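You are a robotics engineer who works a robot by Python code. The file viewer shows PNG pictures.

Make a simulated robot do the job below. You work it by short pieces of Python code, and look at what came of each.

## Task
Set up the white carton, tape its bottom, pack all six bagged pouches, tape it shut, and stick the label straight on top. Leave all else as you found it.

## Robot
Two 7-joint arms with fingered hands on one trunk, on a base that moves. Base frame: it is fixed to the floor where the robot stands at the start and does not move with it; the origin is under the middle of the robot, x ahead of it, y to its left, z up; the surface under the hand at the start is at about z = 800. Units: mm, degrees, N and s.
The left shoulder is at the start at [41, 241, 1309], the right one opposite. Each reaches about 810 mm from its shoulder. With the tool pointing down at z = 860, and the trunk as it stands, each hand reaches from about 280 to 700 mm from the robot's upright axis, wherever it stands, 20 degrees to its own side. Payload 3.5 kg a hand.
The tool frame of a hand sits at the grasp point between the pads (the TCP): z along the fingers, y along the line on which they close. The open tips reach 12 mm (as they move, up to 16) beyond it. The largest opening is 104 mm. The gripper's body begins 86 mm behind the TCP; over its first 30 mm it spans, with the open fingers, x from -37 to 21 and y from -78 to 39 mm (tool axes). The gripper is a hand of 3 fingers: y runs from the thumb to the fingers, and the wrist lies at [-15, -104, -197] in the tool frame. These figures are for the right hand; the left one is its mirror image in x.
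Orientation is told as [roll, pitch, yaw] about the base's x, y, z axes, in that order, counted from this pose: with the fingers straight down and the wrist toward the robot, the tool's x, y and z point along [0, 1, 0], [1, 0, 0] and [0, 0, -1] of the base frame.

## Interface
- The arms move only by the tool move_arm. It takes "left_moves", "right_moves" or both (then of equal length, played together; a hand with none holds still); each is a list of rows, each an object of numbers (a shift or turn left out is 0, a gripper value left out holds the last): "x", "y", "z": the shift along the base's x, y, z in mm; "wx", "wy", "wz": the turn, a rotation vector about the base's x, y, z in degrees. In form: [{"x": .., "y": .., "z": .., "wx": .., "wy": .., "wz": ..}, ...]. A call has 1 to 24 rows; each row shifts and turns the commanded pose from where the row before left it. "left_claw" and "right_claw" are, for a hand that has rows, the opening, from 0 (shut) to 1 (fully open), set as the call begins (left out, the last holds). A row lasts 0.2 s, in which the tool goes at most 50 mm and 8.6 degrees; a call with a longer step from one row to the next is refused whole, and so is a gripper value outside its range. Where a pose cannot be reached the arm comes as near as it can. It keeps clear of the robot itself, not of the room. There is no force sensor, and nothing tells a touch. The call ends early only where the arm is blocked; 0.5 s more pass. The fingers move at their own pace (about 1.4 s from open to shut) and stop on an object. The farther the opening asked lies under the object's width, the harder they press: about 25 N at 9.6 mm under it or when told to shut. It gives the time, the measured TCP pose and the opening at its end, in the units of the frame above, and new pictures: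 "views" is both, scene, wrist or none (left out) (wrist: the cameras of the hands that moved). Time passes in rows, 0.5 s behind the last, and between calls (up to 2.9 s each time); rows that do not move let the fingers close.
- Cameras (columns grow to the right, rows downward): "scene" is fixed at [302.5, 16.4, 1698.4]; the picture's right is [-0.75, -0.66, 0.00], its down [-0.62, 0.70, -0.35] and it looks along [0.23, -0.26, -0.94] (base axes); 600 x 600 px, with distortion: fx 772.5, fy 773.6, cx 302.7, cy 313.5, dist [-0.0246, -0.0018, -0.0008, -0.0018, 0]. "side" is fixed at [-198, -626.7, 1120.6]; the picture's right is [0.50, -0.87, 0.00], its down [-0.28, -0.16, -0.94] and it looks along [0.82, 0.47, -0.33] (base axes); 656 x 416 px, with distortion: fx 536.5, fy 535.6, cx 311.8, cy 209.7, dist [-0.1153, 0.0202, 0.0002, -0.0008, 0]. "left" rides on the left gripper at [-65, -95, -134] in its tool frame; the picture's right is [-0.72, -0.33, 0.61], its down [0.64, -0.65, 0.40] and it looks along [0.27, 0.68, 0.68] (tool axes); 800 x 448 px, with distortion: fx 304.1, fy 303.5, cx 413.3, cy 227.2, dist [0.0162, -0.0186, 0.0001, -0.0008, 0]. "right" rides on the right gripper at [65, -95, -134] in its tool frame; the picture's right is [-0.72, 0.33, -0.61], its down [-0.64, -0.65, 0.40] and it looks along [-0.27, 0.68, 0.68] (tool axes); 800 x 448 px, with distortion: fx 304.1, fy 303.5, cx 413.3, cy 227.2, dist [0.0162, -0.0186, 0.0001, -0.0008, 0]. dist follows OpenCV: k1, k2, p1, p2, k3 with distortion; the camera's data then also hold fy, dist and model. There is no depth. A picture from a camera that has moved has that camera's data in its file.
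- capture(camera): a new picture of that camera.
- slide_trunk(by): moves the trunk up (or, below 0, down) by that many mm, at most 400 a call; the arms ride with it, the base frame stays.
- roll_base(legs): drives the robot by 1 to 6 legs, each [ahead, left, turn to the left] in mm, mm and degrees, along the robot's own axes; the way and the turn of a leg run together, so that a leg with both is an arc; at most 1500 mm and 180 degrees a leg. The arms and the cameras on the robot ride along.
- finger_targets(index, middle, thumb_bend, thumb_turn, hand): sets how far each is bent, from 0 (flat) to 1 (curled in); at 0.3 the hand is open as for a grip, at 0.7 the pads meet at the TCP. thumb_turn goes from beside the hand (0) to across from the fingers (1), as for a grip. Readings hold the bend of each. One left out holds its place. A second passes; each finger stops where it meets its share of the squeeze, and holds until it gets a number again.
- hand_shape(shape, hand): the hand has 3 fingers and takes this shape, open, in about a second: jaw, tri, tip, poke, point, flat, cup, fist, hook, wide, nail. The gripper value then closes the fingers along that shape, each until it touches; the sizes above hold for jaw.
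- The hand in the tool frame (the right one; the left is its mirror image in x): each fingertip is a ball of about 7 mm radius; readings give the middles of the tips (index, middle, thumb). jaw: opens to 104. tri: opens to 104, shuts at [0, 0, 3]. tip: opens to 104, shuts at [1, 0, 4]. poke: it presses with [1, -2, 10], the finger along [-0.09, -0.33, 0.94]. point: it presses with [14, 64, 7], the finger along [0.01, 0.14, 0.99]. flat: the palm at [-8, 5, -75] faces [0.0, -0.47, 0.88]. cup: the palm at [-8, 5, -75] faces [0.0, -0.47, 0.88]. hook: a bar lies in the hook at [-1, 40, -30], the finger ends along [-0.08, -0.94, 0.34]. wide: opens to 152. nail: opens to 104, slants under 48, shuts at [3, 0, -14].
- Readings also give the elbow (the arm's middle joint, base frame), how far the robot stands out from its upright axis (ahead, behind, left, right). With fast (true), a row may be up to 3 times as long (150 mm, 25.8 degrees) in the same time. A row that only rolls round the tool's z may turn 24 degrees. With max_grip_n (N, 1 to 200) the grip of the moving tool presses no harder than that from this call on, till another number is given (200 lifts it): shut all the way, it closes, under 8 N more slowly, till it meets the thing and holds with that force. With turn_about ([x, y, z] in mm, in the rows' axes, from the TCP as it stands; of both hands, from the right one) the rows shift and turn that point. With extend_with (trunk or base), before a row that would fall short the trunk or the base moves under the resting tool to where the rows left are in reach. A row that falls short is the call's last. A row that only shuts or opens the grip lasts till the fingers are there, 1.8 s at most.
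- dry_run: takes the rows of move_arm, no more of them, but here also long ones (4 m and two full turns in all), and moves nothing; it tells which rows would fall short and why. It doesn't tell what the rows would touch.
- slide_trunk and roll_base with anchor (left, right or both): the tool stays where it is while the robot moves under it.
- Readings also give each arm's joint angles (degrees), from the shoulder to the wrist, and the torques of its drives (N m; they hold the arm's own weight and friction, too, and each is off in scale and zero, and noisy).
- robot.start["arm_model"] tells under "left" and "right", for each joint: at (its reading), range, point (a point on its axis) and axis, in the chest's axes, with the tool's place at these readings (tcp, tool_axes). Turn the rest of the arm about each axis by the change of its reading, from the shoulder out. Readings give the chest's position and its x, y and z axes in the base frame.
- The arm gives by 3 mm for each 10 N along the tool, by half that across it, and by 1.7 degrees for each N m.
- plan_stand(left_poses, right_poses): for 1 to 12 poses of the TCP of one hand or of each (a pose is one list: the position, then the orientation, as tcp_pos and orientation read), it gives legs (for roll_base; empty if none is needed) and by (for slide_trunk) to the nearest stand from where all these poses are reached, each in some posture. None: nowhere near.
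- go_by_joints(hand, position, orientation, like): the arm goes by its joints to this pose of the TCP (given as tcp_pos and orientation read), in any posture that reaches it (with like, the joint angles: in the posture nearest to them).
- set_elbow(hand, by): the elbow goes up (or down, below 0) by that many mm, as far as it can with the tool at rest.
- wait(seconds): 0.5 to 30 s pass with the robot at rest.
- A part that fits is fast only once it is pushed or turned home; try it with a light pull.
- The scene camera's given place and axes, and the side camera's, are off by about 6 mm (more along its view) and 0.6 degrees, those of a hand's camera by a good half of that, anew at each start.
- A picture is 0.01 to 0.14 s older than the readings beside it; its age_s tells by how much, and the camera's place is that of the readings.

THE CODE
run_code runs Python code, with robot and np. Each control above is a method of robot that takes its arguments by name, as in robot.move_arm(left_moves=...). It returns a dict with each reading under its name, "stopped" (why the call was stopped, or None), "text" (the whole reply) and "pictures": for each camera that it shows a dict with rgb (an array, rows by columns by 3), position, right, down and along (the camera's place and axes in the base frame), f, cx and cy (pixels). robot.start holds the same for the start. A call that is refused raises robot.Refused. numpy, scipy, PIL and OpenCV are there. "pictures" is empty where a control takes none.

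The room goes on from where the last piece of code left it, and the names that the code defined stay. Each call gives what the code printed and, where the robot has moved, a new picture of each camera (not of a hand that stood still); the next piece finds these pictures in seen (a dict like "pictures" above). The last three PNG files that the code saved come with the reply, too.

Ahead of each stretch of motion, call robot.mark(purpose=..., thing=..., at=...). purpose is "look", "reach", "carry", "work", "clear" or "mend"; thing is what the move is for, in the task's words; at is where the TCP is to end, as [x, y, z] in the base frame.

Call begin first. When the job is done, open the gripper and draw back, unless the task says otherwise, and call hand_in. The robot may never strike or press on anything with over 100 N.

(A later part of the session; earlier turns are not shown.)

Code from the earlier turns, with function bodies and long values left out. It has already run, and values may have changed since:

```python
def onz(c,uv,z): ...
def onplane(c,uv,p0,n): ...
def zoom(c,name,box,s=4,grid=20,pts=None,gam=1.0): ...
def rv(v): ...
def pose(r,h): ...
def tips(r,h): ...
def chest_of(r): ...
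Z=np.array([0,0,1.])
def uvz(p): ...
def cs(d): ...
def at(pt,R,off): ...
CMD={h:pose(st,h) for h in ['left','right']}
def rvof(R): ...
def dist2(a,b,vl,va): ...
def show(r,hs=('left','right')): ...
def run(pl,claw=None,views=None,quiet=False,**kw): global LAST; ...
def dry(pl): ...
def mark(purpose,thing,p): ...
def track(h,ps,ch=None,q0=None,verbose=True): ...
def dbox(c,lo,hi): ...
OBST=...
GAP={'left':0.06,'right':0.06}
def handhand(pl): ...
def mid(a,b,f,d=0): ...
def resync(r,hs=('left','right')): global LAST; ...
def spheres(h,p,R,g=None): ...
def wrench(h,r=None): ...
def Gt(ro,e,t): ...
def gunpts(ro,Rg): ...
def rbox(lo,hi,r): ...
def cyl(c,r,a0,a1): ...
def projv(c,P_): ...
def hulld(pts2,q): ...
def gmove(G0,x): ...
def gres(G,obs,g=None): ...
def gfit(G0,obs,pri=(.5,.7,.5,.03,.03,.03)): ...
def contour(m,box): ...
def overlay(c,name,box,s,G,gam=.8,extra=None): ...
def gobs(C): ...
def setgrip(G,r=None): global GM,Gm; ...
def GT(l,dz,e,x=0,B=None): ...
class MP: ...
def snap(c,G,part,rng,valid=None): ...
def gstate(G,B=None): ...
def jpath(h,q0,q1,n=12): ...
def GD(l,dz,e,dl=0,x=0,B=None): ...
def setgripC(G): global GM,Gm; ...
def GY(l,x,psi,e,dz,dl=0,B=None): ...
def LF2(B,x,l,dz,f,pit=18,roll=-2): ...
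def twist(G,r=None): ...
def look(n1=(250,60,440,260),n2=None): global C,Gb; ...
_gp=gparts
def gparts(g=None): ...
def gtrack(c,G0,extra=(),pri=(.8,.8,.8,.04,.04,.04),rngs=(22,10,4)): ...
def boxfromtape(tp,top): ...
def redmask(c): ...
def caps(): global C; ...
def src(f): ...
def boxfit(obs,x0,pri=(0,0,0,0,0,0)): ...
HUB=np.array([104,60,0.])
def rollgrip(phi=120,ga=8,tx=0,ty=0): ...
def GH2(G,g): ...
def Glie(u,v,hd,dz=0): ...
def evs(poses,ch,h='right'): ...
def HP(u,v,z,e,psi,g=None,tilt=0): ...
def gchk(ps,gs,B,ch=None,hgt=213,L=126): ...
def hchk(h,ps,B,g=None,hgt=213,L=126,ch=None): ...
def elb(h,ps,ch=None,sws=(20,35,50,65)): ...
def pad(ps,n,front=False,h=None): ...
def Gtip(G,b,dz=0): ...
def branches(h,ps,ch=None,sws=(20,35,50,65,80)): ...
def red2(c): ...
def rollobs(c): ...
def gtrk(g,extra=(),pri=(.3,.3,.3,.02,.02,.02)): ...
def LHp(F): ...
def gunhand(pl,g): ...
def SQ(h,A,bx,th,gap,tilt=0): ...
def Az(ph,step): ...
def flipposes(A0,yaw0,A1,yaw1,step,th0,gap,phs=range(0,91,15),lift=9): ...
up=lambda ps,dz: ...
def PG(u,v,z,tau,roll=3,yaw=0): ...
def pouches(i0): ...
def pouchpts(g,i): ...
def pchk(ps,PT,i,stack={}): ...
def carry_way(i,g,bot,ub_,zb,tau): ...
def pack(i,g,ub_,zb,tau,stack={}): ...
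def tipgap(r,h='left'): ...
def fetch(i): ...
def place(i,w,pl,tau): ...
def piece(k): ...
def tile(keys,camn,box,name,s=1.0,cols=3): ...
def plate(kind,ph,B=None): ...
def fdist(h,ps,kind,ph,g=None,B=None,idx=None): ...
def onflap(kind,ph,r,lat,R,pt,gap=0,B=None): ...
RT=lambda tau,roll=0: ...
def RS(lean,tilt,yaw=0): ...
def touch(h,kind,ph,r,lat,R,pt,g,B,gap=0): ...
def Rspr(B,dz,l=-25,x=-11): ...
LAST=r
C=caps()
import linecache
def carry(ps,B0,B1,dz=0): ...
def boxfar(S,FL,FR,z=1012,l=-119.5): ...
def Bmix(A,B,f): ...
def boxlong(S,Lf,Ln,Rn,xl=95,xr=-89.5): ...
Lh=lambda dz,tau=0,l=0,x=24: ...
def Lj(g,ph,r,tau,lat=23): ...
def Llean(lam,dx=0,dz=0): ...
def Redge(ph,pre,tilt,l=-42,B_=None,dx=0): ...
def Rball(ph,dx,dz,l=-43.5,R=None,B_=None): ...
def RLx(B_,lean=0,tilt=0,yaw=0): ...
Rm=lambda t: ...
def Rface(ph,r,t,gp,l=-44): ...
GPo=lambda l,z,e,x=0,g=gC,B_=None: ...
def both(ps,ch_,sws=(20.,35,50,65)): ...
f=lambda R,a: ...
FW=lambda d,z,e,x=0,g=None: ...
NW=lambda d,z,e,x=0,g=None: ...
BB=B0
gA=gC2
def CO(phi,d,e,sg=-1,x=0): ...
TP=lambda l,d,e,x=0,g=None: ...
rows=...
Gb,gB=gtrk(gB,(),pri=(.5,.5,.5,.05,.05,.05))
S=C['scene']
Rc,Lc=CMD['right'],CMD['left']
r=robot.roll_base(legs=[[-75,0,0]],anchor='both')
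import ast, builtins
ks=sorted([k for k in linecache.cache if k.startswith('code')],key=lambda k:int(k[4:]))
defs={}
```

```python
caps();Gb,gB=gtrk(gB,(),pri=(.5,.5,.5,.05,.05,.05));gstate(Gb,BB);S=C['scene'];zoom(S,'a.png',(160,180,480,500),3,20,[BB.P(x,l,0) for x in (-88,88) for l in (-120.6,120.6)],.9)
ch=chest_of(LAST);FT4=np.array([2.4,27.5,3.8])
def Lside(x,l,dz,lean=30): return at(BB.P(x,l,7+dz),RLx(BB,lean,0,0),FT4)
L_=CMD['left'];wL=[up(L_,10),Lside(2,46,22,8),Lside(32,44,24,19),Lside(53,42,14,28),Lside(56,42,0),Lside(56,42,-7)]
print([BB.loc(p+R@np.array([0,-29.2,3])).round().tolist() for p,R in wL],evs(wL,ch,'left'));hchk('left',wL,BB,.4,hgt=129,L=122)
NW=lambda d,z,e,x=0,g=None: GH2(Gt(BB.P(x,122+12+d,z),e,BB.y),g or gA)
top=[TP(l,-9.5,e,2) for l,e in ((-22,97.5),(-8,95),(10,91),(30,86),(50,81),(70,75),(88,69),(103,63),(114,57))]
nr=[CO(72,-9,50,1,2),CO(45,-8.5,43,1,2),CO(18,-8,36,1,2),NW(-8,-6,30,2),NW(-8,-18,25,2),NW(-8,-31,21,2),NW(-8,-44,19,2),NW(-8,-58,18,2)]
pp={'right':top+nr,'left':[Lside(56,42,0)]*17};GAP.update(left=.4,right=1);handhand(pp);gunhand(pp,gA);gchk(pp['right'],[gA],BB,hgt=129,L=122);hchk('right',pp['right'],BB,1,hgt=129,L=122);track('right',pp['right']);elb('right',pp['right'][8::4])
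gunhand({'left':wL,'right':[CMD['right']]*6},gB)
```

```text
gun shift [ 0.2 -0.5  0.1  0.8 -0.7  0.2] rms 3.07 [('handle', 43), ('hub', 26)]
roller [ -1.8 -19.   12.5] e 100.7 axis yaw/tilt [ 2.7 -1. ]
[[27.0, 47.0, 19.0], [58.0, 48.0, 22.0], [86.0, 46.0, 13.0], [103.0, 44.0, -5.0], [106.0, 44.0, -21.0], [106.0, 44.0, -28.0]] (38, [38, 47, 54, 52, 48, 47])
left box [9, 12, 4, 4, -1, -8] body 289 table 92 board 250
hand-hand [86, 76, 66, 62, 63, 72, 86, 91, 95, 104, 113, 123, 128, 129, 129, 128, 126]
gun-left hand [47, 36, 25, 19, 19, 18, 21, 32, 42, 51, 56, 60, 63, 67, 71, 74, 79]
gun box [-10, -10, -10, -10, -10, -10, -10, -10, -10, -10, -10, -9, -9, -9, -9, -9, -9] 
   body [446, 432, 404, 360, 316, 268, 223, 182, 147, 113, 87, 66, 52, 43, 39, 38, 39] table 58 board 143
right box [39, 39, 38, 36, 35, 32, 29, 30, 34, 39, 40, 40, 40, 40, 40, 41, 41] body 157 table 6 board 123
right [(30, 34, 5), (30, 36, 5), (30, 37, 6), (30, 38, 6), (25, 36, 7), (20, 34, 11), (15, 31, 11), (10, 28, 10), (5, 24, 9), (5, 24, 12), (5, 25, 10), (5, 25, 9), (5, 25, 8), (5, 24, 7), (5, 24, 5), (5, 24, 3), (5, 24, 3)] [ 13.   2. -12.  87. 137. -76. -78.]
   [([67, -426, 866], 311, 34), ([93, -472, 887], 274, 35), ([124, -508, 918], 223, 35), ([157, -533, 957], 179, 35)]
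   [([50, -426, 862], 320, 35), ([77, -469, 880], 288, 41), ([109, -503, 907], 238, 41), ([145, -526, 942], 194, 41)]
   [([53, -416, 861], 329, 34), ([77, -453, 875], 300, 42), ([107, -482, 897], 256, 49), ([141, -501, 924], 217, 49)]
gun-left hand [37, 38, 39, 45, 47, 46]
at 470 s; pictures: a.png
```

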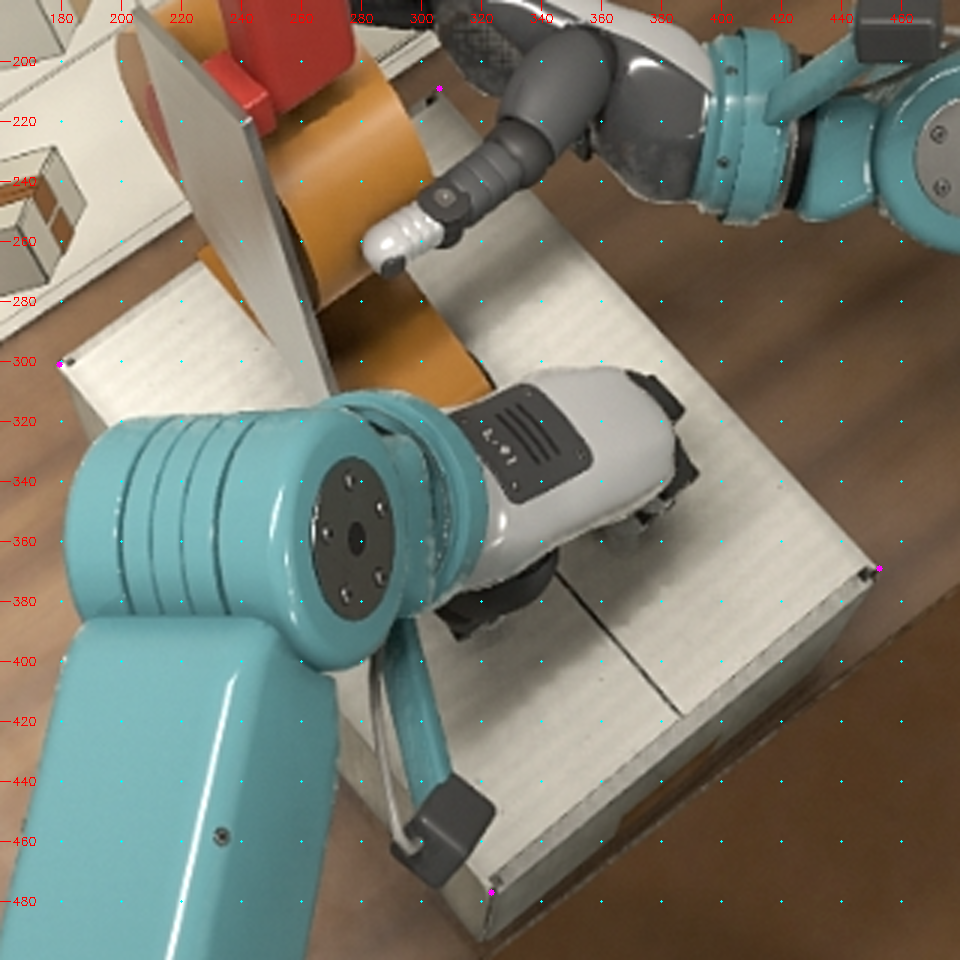

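```python
print(OBST['table'])
for ps in (nr[3],nr[5],nr[7],NW(-10,-58,12,2),NW(-10,-58,24,2)):
    c_,rad=spheres('right',*ps,1);q=uvz(c_);e_=dbox(q,*OBST['table'])-rad;i=e_.argmin();print(e_.min().round(),i,q[i].round(),q[16].round(),q[15].round())
```

```text
((360, -570, 760), (870, 900, 801))
57.0 16 [ 294. -294.  895.] [ 294. -294.  895.] [ 307. -243.  941.]
25.0 16 [ 300. -293.  858.] [ 300. -293.  858.] [ 305. -243.  906.]
6.0 16 [ 302. -293.  827.] [ 302. -293.  827.] [ 305. -243.  875.]
-4.0 16 [ 309. -293.  820.] [ 309. -293.  820.] [ 307. -243.  868.]
11.0 16 [ 300. -293.  835.] [ 300. -293.  835.] [ 307. -243.  882.]
at 470 s; pictures: none, as the robot has not moved
```

```python
TPp=lambda l,d,e,x=2,psi=0: GH2(Gt(BB.P(x,l,12+d),e,rv(Z*psi)@BB.y),gA)
top=[TPp(l,d_,e,2,ps_) for l,d_,e,ps_ in ((-16,-9.5,97,-.3),(-2,-9.5,94,-.7),(16,-9.5,91,-1),(35,-9.3,87,-1.3),(54,-9,83,-1.5),(72,-8.7,78,-1.7),(88,-8.4,73,-1.9),(100,-8,68,-2))]
R1=TPp(-24,-9.5,97.5);pl={'right':[R1]*5+top,'left':pad([up(L_,4)]+wL[1:],13)};pl['left']=pad([mid(L_,wL[0],.8),wL[1],wL[2],wL[3],wL[4],wL[5]],13)
print([round(max(dist2(a,b,49,8.5) for a,b in zip([CMD[h]]+pl[h][:-1],pl[h])),2) for h in pl]);d=dry(pl)
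```

```text
[np.float64(0.59), np.float64(1.29)]
every row is in reach
left fingertips at the last pose, as now bent (base frame): [[422.0, -131.0, 929.0], [438.0, -134.0, 929.0], [436.0, -83.0, 901.0]]
right fingertips at the last pose, as now bent (base frame): [[430.0, -206.0, 1081.0], [435.0, -198.0, 1066.0], [325.0, -172.0, 1037.0]]
at 470 s; pictures: scene, side
```

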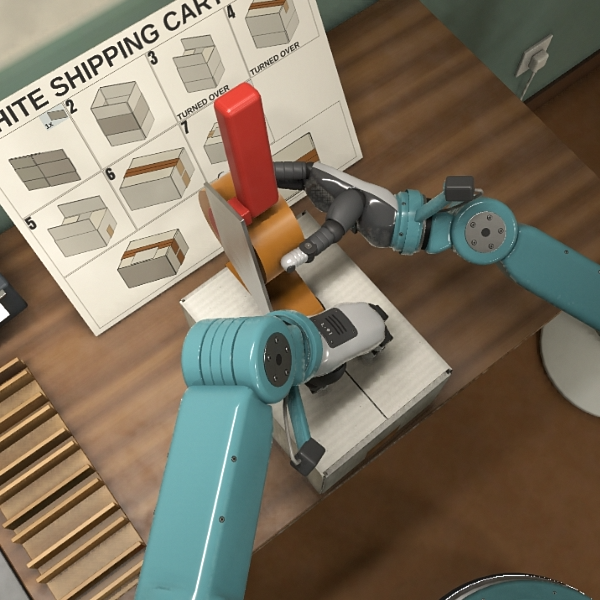

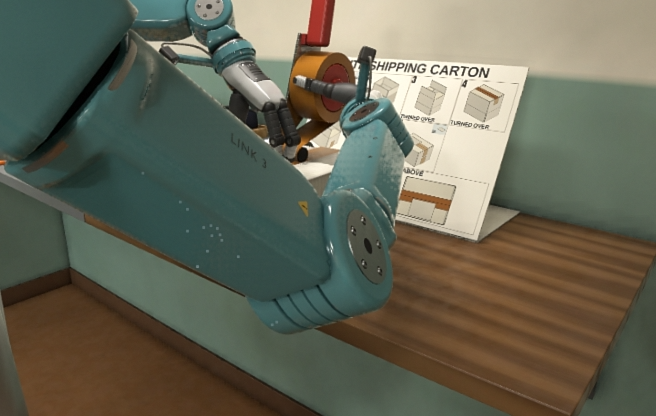

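```python
lr=[L_,up(L_,9),Lside(-2,46,20,7),Lside(22,44,24,15),Lside(44,43,22,23),Lside(55,42,11,30),Lside(56,42,0),Lside(56,42,-7.5)]
pl={'right':[R1]*7+top};pl['left']=pad(lr,len(pl['right']));print([round(max(dist2(a,b,49,8.5) for a,b in zip([CMD[h]]+pl[h][:-1],pl[h])),2) for h in pl]);hchk('left',lr,BB,.4,hgt=129,L=122);gunhand(pl,gA)
mark('work','tape along the top seam of the carton',top[-1][0]);r=run(pl);print(wrench('right'),wrench('left'),r['right_fingertips'],r['left_fingertips'],BB.loc(tips(r,'left')).round(1))
caps();Gb,gB=gtrk(gB,(),pri=(.5,.5,.5,.05,.05,.05));gstate(Gb,BB);S=C['scene'];overlay(S,'a.png',(170,190,490,510),3,Gb,.8,[BB.P(x,l,0) for x in (-88,88) for l in (-120.6,120.6)])
```

```text
[np.float64(0.59), np.float64(0.94)]
left box [-1, 8, 11, 8, 1, 5, -1, -9] body 289 table 91 board 249
gun-left hand [42, 43, 46, 45, 49, 50, 49, 42, 32, 22, 19, 18, 18, 21, 28]
right uvz [ 403.31 -109.39 1059.1 ] xyz [ 373.4 -187.6 1059.1] err [-1.05  0.29  4.52] [ 0.32 -0.18  0.42] gap 98.8 q [21, 10, -20, 109, 104, -22, 3]
left uvz [443.19 -18.51 925.  ] xyz [ 430.6 -106.5  925. ] err [0.11 0.98 5.96] [-1.48 -0.37  0.26] gap 40.2 q [77, 33, -72, 67, 138, -63, -82]
(array([-7.7, -1.7, 29.3]), array([ 0.19, -0.11,  0.24])) (array([-0.6, -3.1, 23.8]), array([-0.87, -0.22,  0.15])) [[8.2, 62.8, 0.0], [-8.2, 61.1, 4.3], [-0.9, -56.1, 2.6]] [[-6.1, 27.9, 3.5], [11.3, 29.5, 4.3], [0.3, -29.0, 2.6]] [[ 57.   50.5   6.5]
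 [ 55.3  33.1   6.8]
 [106.1  44.1 -22.3]]
gun shift [-0.8 -0.2 -1.  -0.4  0.5  1.3] rms 4.37 [('handle', 41), ('hub', 28)]
roller [  1.7 102.5  11.4] e 68.3 axis yaw/tilt [ 1.2 -0.3]
at 474 s; pictures: scene, right, left, side, a.png
```

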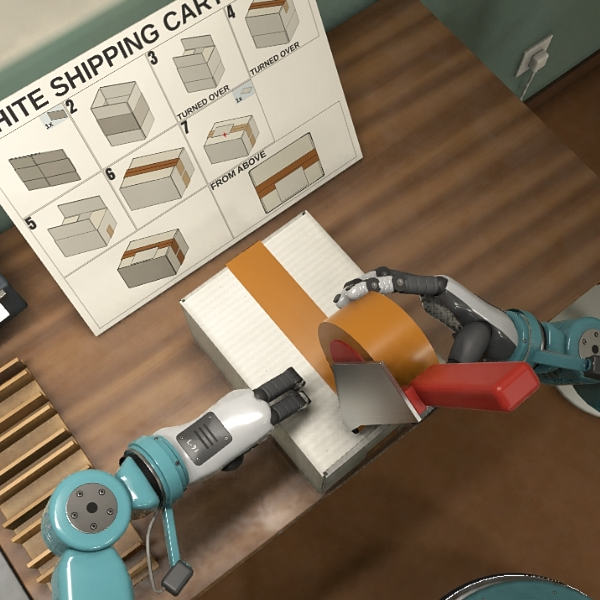

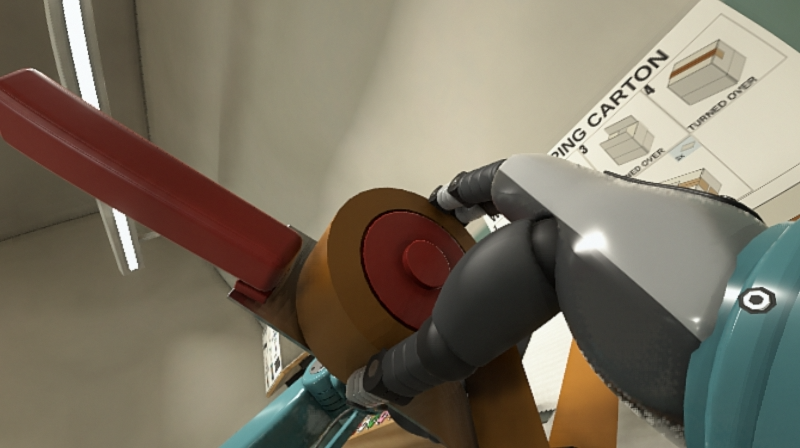

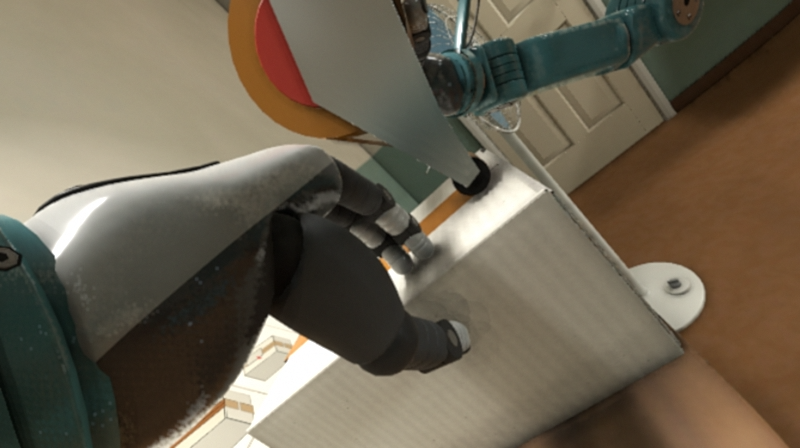

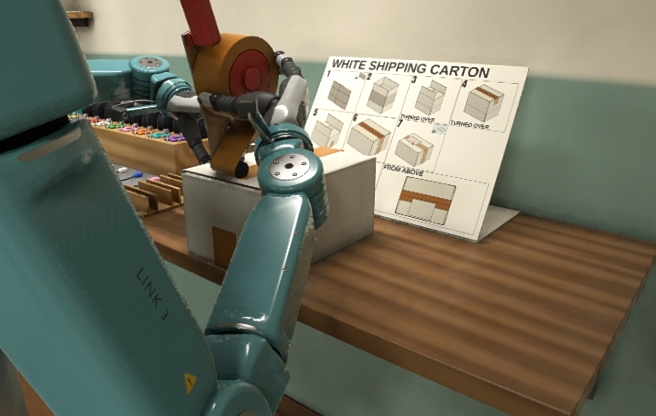

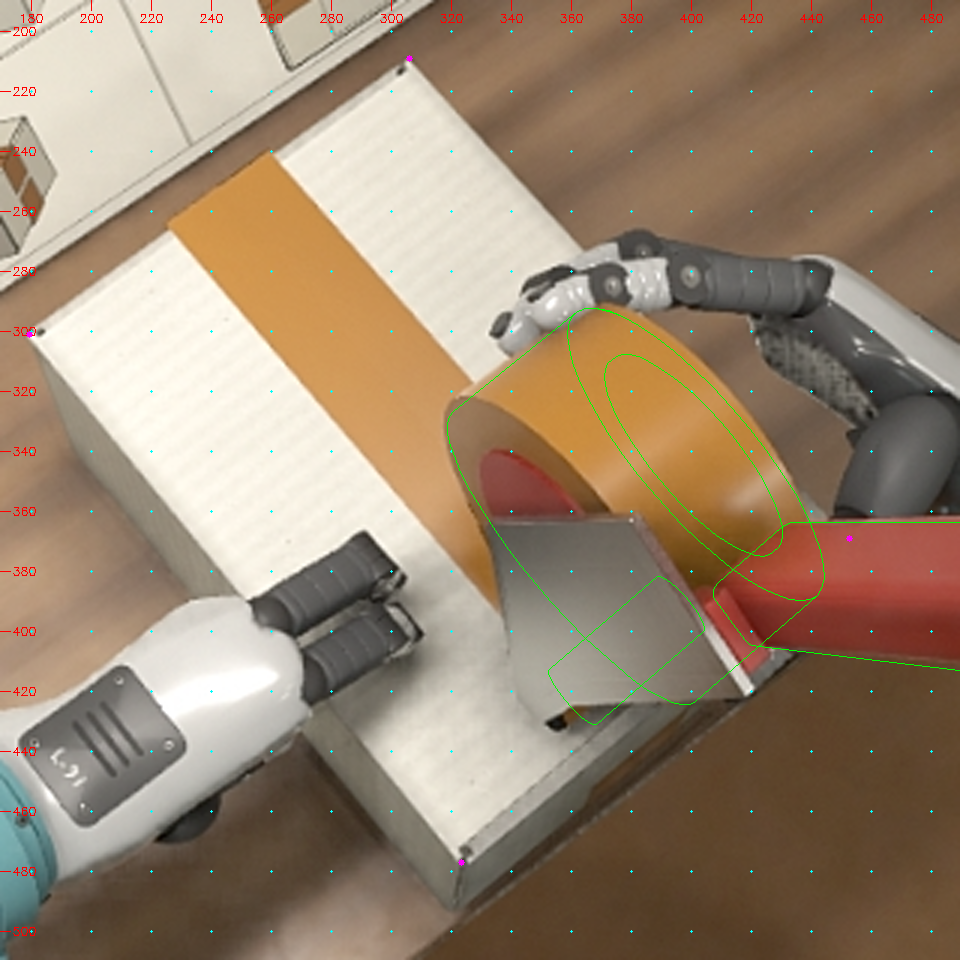

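```python
zoom(C['left'],'a.png',(400,120,570,260),6,20,None,.7);zoom(C['side'],'b.png',(180,120,300,220),8,10,None,.7);zoom(S,'c.png',(310,380,430,460),8,10,None,.8)
print([BB.loc(onz(S,q,930.5)).round(1) for q in ((225,265),(260,240.5),(280,331),(335.5,394),(320,312))])
```

```text
[array([  24.4, -123. ,    0.5]), array([ -23.5, -122.1,    0.5]), array([ 25.6, -25.8,   0.5]), array([24.3, 63.6,  0.5]), array([-21. , -15.5,   0.5])]
at 474 s; pictures: a.png, b.png, c.png
```

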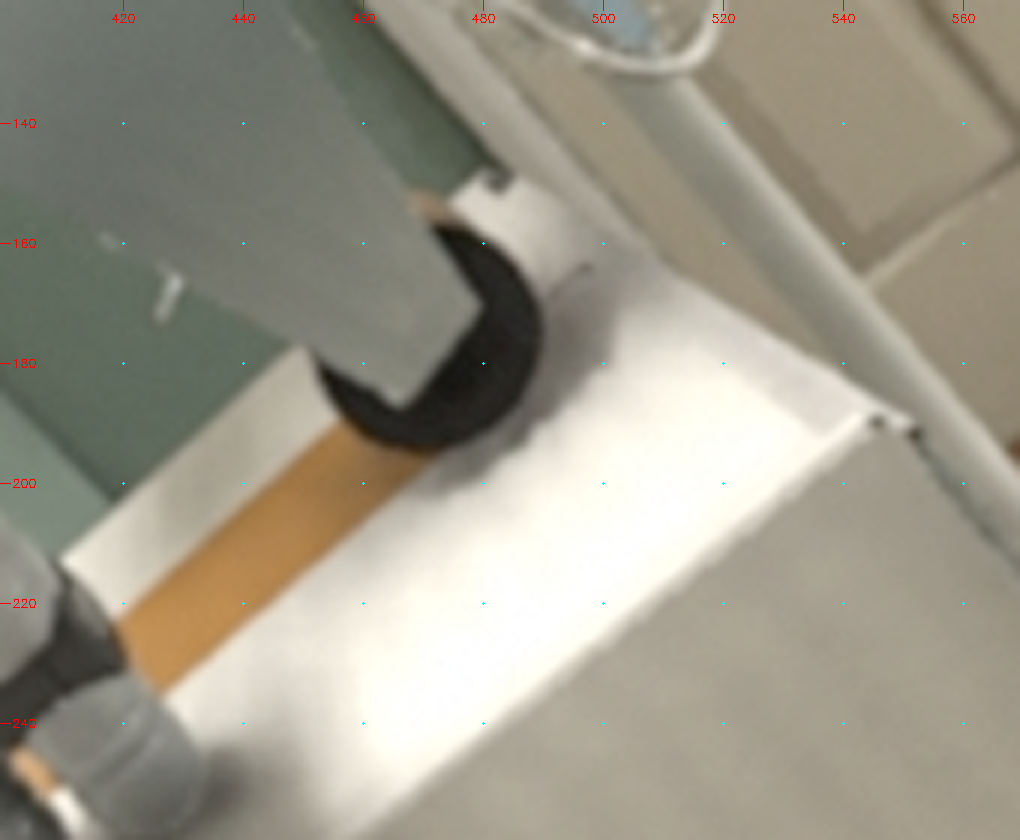

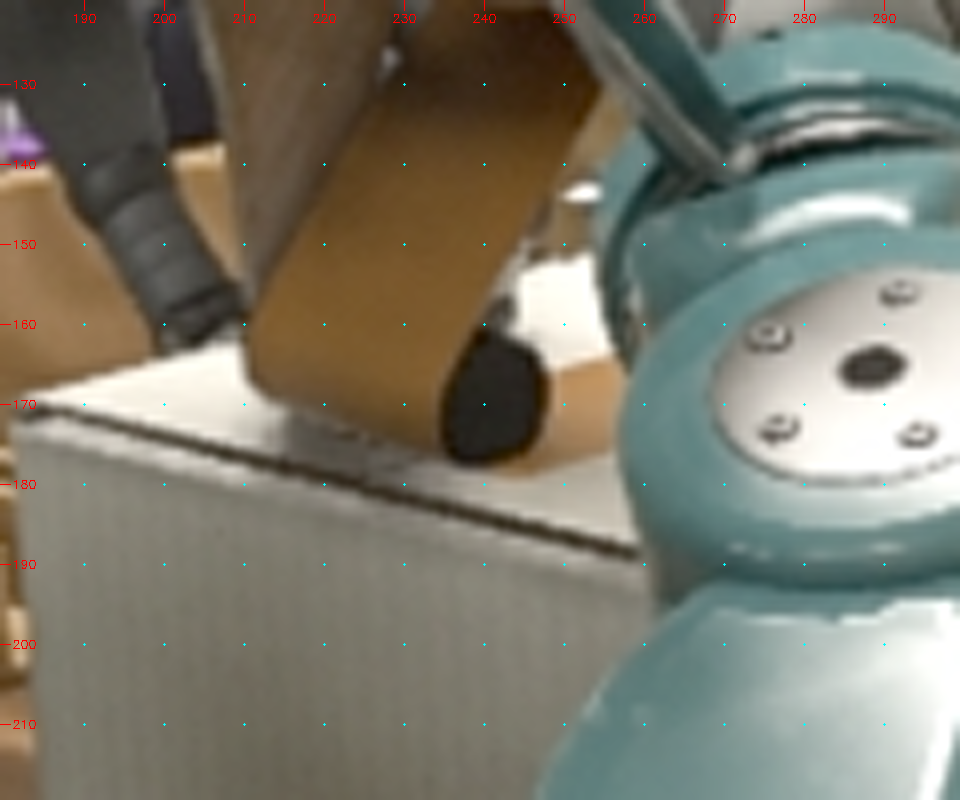

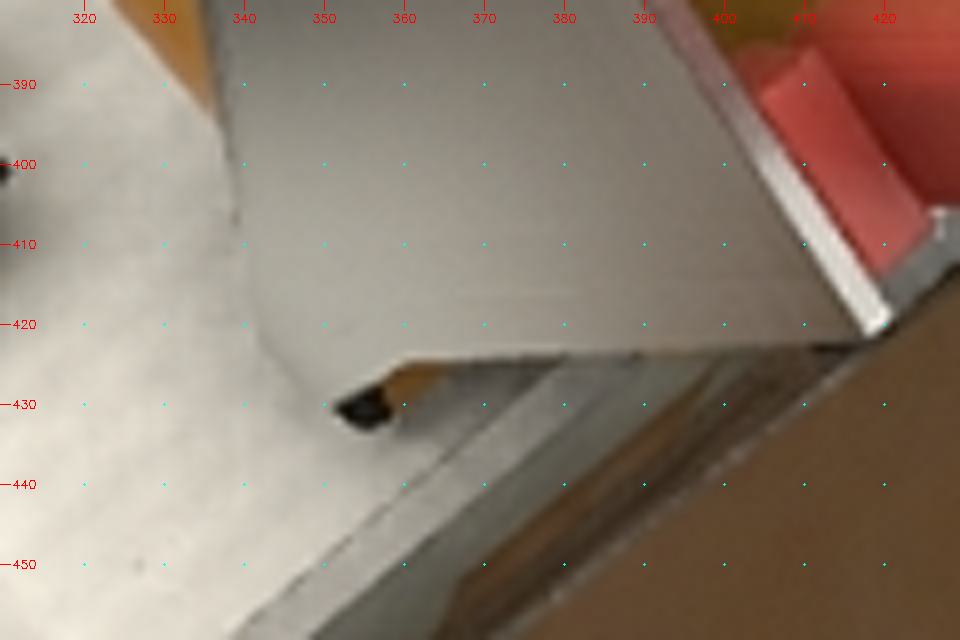

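```python
print(BB.loc(onz(C['left'],(470.5,175.5),942)).round(1),BB.loc(onz(C['side'],(241.3,169.3),942)).round(1),BB.loc(onplane(C['left'],(470.5,175.5),BB.P(28,0,0),BB.x)).round(1),BB.loc(onplane(C['side'],(241.3,169.3),BB.P(-23,0,0),BB.x)).round(1))
hubo=[o for o in rollobs(C['right']) if o[1]=='hub']
obs=hubo+[(C['left'],(0,0,-25),(470.5,175.5)),(C['side'],(0,0,25),(241.3,169.3)),(S,'roller',[(355,433),(358.5,431)]),(S,'handle',[(430,363.5),(480,363.5),(520,363),(480,409),(440,406)]),(C['right'],'handle',[(28,68),(100,114),(200,174),(270,216),(2,140),(100,200),(200,262)])]
Gb2=gfit(Gb,obs,pri=(.2,.2,.2,.05,.05,.05));gstate(Gb2,BB);overlay(S,'a.png',(290,280,560,470),4,Gb2,.8)
for cam_,q in ((C['left'],(552,192)),(C['left'],(484,149))): print(BB.loc(onz(cam_,q,929)).round(1))
print(BB.loc(onplane(C['side'],(182,173),BB.P(87,0,0),BB.x)).round(1))
```

```text
[28.9 97.2 12. ] [-17.5 100.7  12. ] [28.  97.1 11.8] [-23.  105.9  13.9]
shift [-0.  -3.2  4.  -1.   4.1  2.7] rms 1.1
roller [12.2 96.6 12.8] e 65.5 axis yaw/tilt [ 1.8 -4.5]
[ 97.1 119.5  -1. ]
[-69.2 119.3  -1. ]
[ 87.  118.9  -6. ]
at 474 s; pictures: a.png
```

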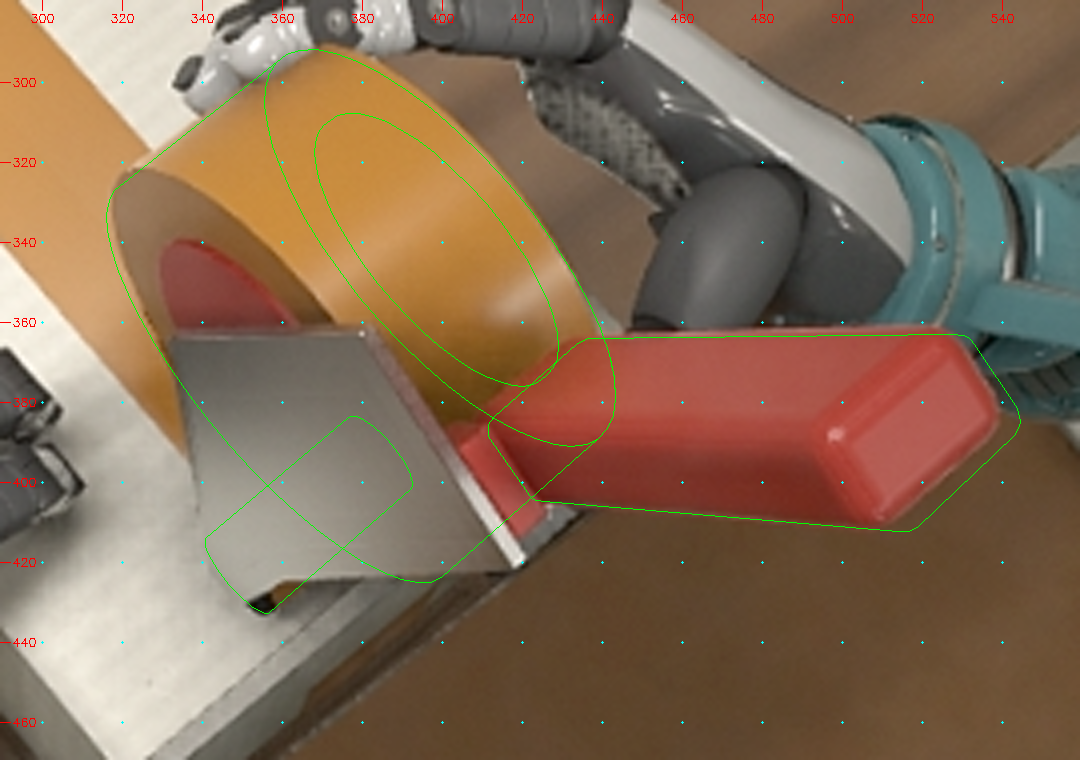

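```python
print([BB.loc(onz(S,(355.3,433.2),z)).round(1) for z in (936,942,948)])
print([BB.loc(onz(C['left'],q,z)).round(1) for z in (930,) for q in ((474,194.5),(427,234.5),(456,190),(419,222.5))])
print([BB.loc(onz(C['side'],q,930)).round(1) for q in ((244,178.8),(257,176.5),(248,166.3),(256,164.5))])
print(BB.loc(Gb[0]),BB.loc(Gb2[0]),BB.loc(CMD['right'][0]-CMD['right'][1]@gA[0].T@gA[1]))
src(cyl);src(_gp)
```

```text
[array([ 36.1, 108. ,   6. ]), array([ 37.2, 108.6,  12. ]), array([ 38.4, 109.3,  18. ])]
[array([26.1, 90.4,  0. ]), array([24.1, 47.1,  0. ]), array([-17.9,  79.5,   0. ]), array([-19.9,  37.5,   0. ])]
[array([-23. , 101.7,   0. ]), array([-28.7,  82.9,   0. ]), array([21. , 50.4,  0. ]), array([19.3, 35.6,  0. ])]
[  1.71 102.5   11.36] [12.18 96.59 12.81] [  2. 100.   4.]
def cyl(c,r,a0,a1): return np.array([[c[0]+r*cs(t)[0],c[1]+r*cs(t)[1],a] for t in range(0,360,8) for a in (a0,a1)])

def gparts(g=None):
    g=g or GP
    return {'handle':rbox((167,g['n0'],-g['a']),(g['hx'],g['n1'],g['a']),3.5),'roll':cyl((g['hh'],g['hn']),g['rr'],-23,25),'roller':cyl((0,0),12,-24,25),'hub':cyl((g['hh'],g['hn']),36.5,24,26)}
at 474 s; pictures: none, as the robot has not moved
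```

```python
overlay(C['right'],'a.png',(0,40,620,448),1.8,Gb,.5);overlay(C['right'],'b.png',(0,40,620,448),1.8,Gb2,.5);overlay(C['side'],'c.png',(160,0,320,200),5,Gb2,.7)
```

```text
at 474 s; pictures: a.png, b.png, c.png
```

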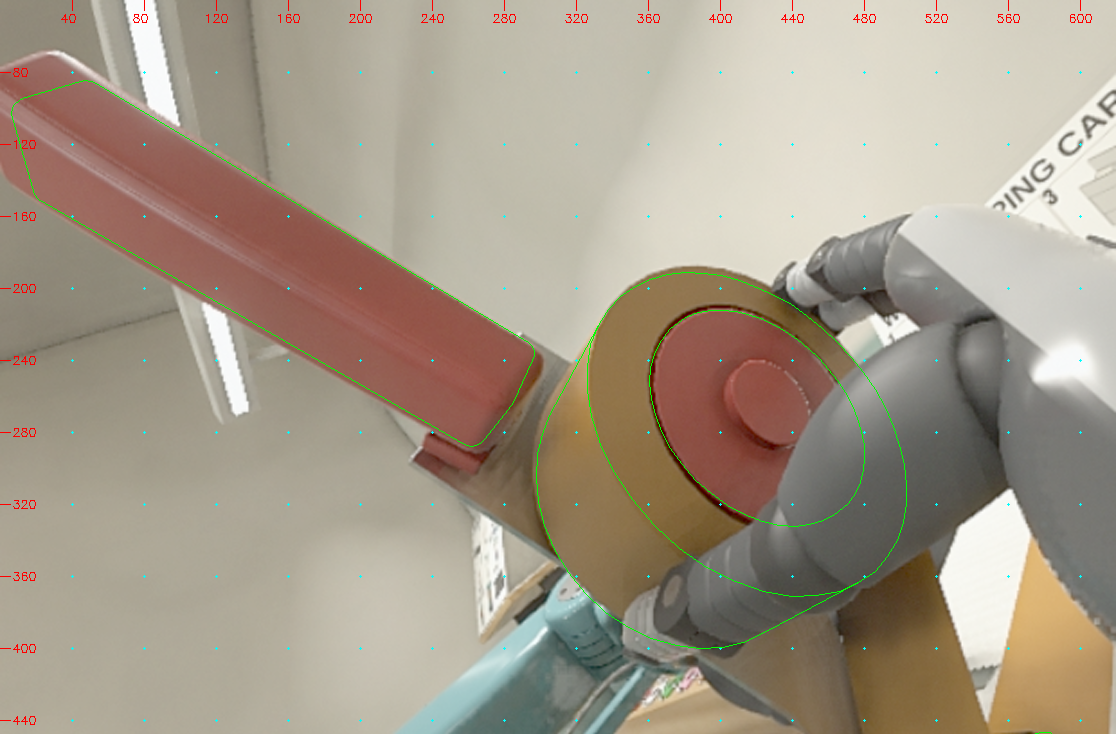

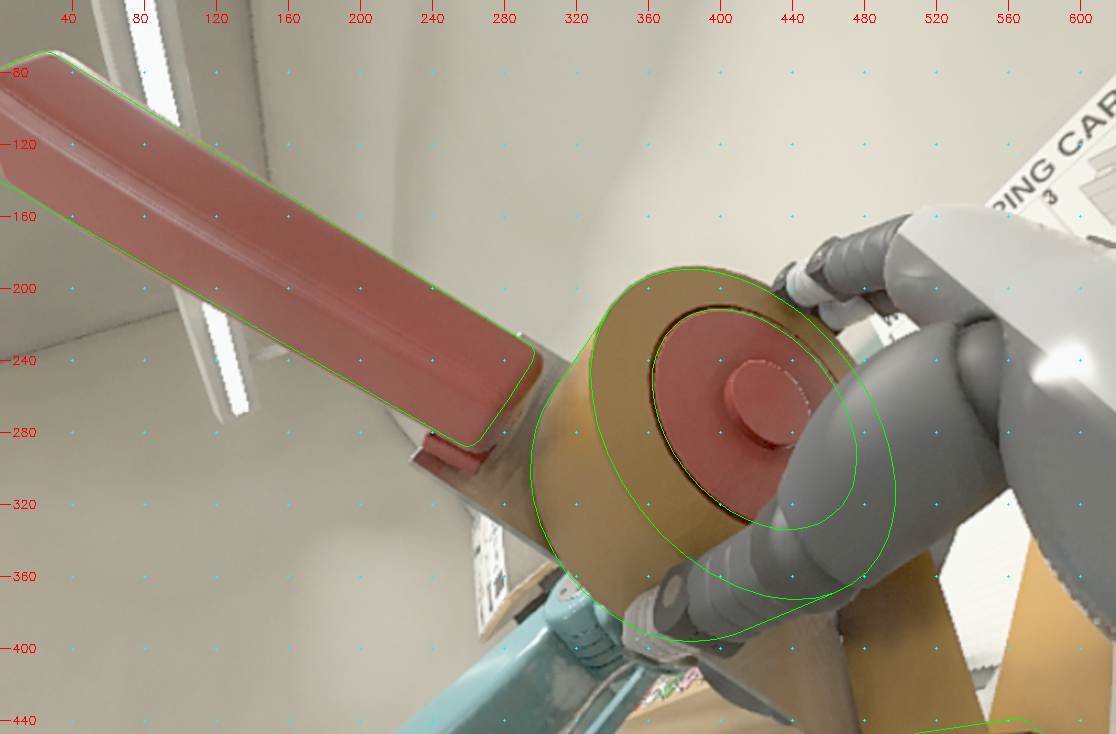

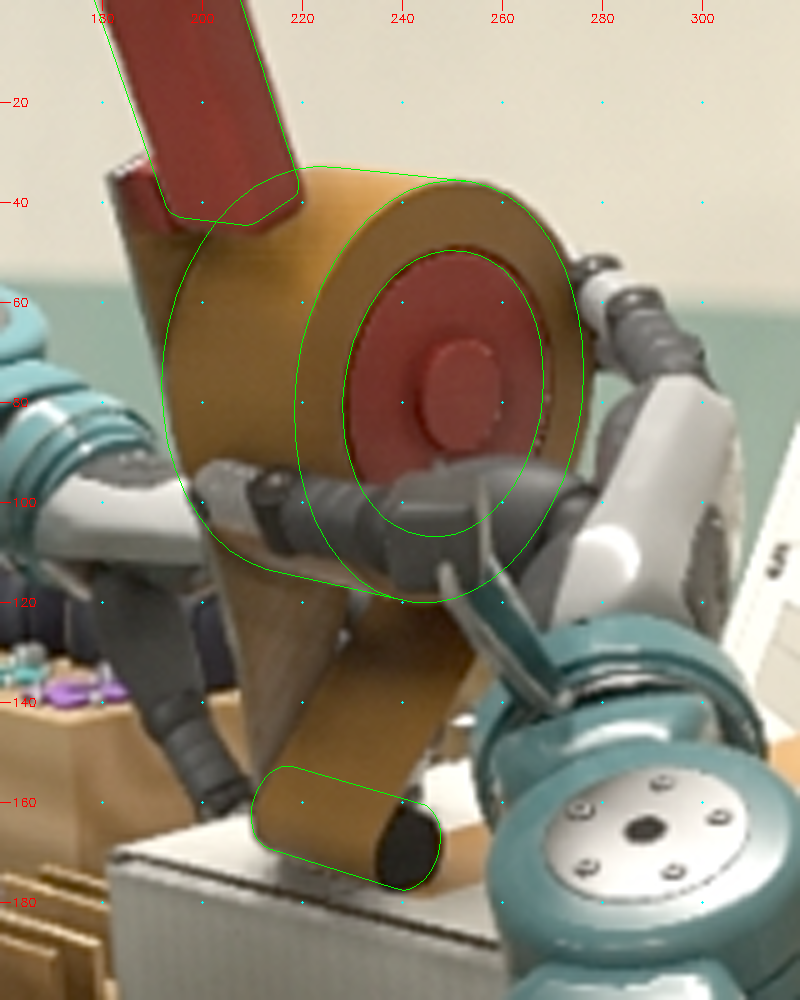

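```python
pC,RC=CMD['right'];Rg=RC@gA[0].T;Gc=(pC-Rg@gA[1],Rg);w_=Rg.T@rvof(Gb2[1]@Rg.T);hubc=Gc[0]+Rg@HUB;dh=Rg.T@(Gb2[0]+Gb2[1]@HUB-hubc);print(w_.round(1),dh.round(1))
Rn_=rv(Rg@(w_*[1,1,0]))@Rg;Gn=(hubc+Rg[:,2]*dh[2]-Rn_@HUB,Rn_);gD=(Gn[1].T@RC,Gn[1].T@(pC-Gn[0]));gstate(Gn,BB)
def GO(l,z,e,x,psi=0,tl=0,g=None):
    ro,Rg=Gt(BB.P(x,l,z),e,rv(Z*psi)@BB.y);return GH2((ro,rv(BB.y*tl)@Rg),g or gD)
def CO2(phi,d,e,x): c,s=cs(phi);return GO(120.5+(13.5+d)*c,-1.5+(13.5+d)*s,e,x)
t0=np.degrees(np.arcsin(Gn[1][:,2]@Z));gstate((Gn[0],rv(BB.y*1)@Gt(Gn[0],68,BB.y)[1]),BB)
rows=[GO(106,5.5,65,9,1.2,3),GO(113,5.5,61,6,.6,1.5),GO(120,5.3,56,4),CO2(62,-7.5,50,3),CO2(36,-8.5,44,2),CO2(10,-9.5,38,2),GO(124,-8,33,2),GO(124,-19,30,2),GO(124,-31,28,2),GO(124,-44,27,2),GO(124,-57,27,2)]
print([round(dist2(a,b,49,8.5),2) for a,b in zip([CMD['right']]+rows[:-1],rows)]);gchk(rows,[gD],BB,hgt=129,L=122);hchk('right',rows,BB,1,hgt=129,L=122);track('right',rows);d=dry({'right':rows})
```

```text
[1.7 5.6 2.4] [ 9.   1.9 -1.7]
roller [12.1 99.9  4.3] e 67.9 axis yaw/tilt [ 1.7 -4.6]
roller [12.1 99.9  4.3] e 68.0 axis yaw/tilt [-0.  1.]
[np.float64(0.95), np.float64(0.51), np.float64(0.62), np.float64(0.71), np.float64(0.71), np.float64(0.71), np.float64(0.59), np.float64(0.35), np.float64(0.3), np.float64(0.29), np.float64(0.27)]
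gun box [-8, -8, -8, -9, -10, -11, -11, -11, -11, -11, -11] 
   body [188, 164, 137, 111, 90, 72, 61, 56, 53, 53, 56] table 59 board 308
right box [47, 49, 52, 53, 53, 53, 51, 50, 50, 49, 45] body 144 table 34 board 319
right [(20, 30, 17), (15, 29, 14), (10, 28, 15), (5, 25, 11), (5, 25, 12), (5, 25, 10), (5, 25, 8), (5, 25, 5), (5, 25, 4), (5, 25, 3), (5, 25, 2)] [  8.   2. -12.  96. 137. -62. -73.]
every row is in reach
right fingertips at the last pose, as now bent (base frame): [[291.0, -184.0, 1030.0], [305.0, -179.0, 1022.0], [247.0, -160.0, 922.0]]
at 474 s; pictures: scene, side
```

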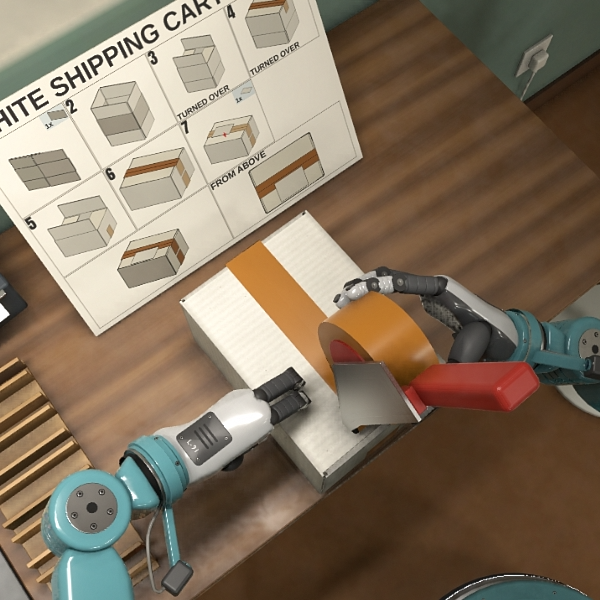

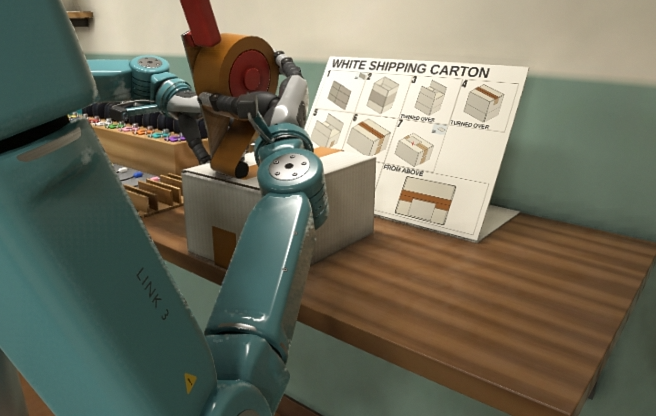

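```python
rows[0]=GO(106,5.5,65,9,1.2,-3);rows[1]=GO(113,5.5,61,6,.6,-1.5)
mark('work','tape end on the near wall of the carton',rows[-1][0]);r=run({'right':rows[:8]});print(wrench('right'),wrench('left'),r['right_fingertips'])
caps();S=C['scene'];p,R=pose(LAST,'right');Rg=R@gD[0].T;Gb=(p-Rg@gD[1],Rg);gstate(Gb,BB)
overlay(C['right'],'a.png',(0,40,620,448),1.8,Gb,.5);overlay(C['side'],'b.png',(100,60,320,300),4,Gb,.7);overlay(S,'c.png',(290,330,600,560),3.5,Gb,.8,[BB.P(x,l,0) for x in (-88,88) for l in (-120.6,120.6)])
```

```text
right uvz [ 301.79 -114.02 1012.  ] xyz [ 273.  -171.9 1012. ] err [-0.89  0.91 -2.31] [-0.07  0.68  0.41] gap 99.2 q [8, 3, -13, 105, 133, -54, -63]
(array([ -6.1,   4.7, -15.6]), array([-0.04,  0.4 ,  0.24])) (array([ 0.7, -6.6, 26.2]), array([-0.87, -0.22,  0.15])) [[6.4, 61.3, 0.3], [-10.0, 59.0, 5.1], [6.0, -58.1, 2.0]]
roller [  2.9 126.3 -22.1] e 30.7 axis yaw/tilt [0.4 0.2]
at 476 s; pictures: scene, right, side, a.png, b.png, c.png
```

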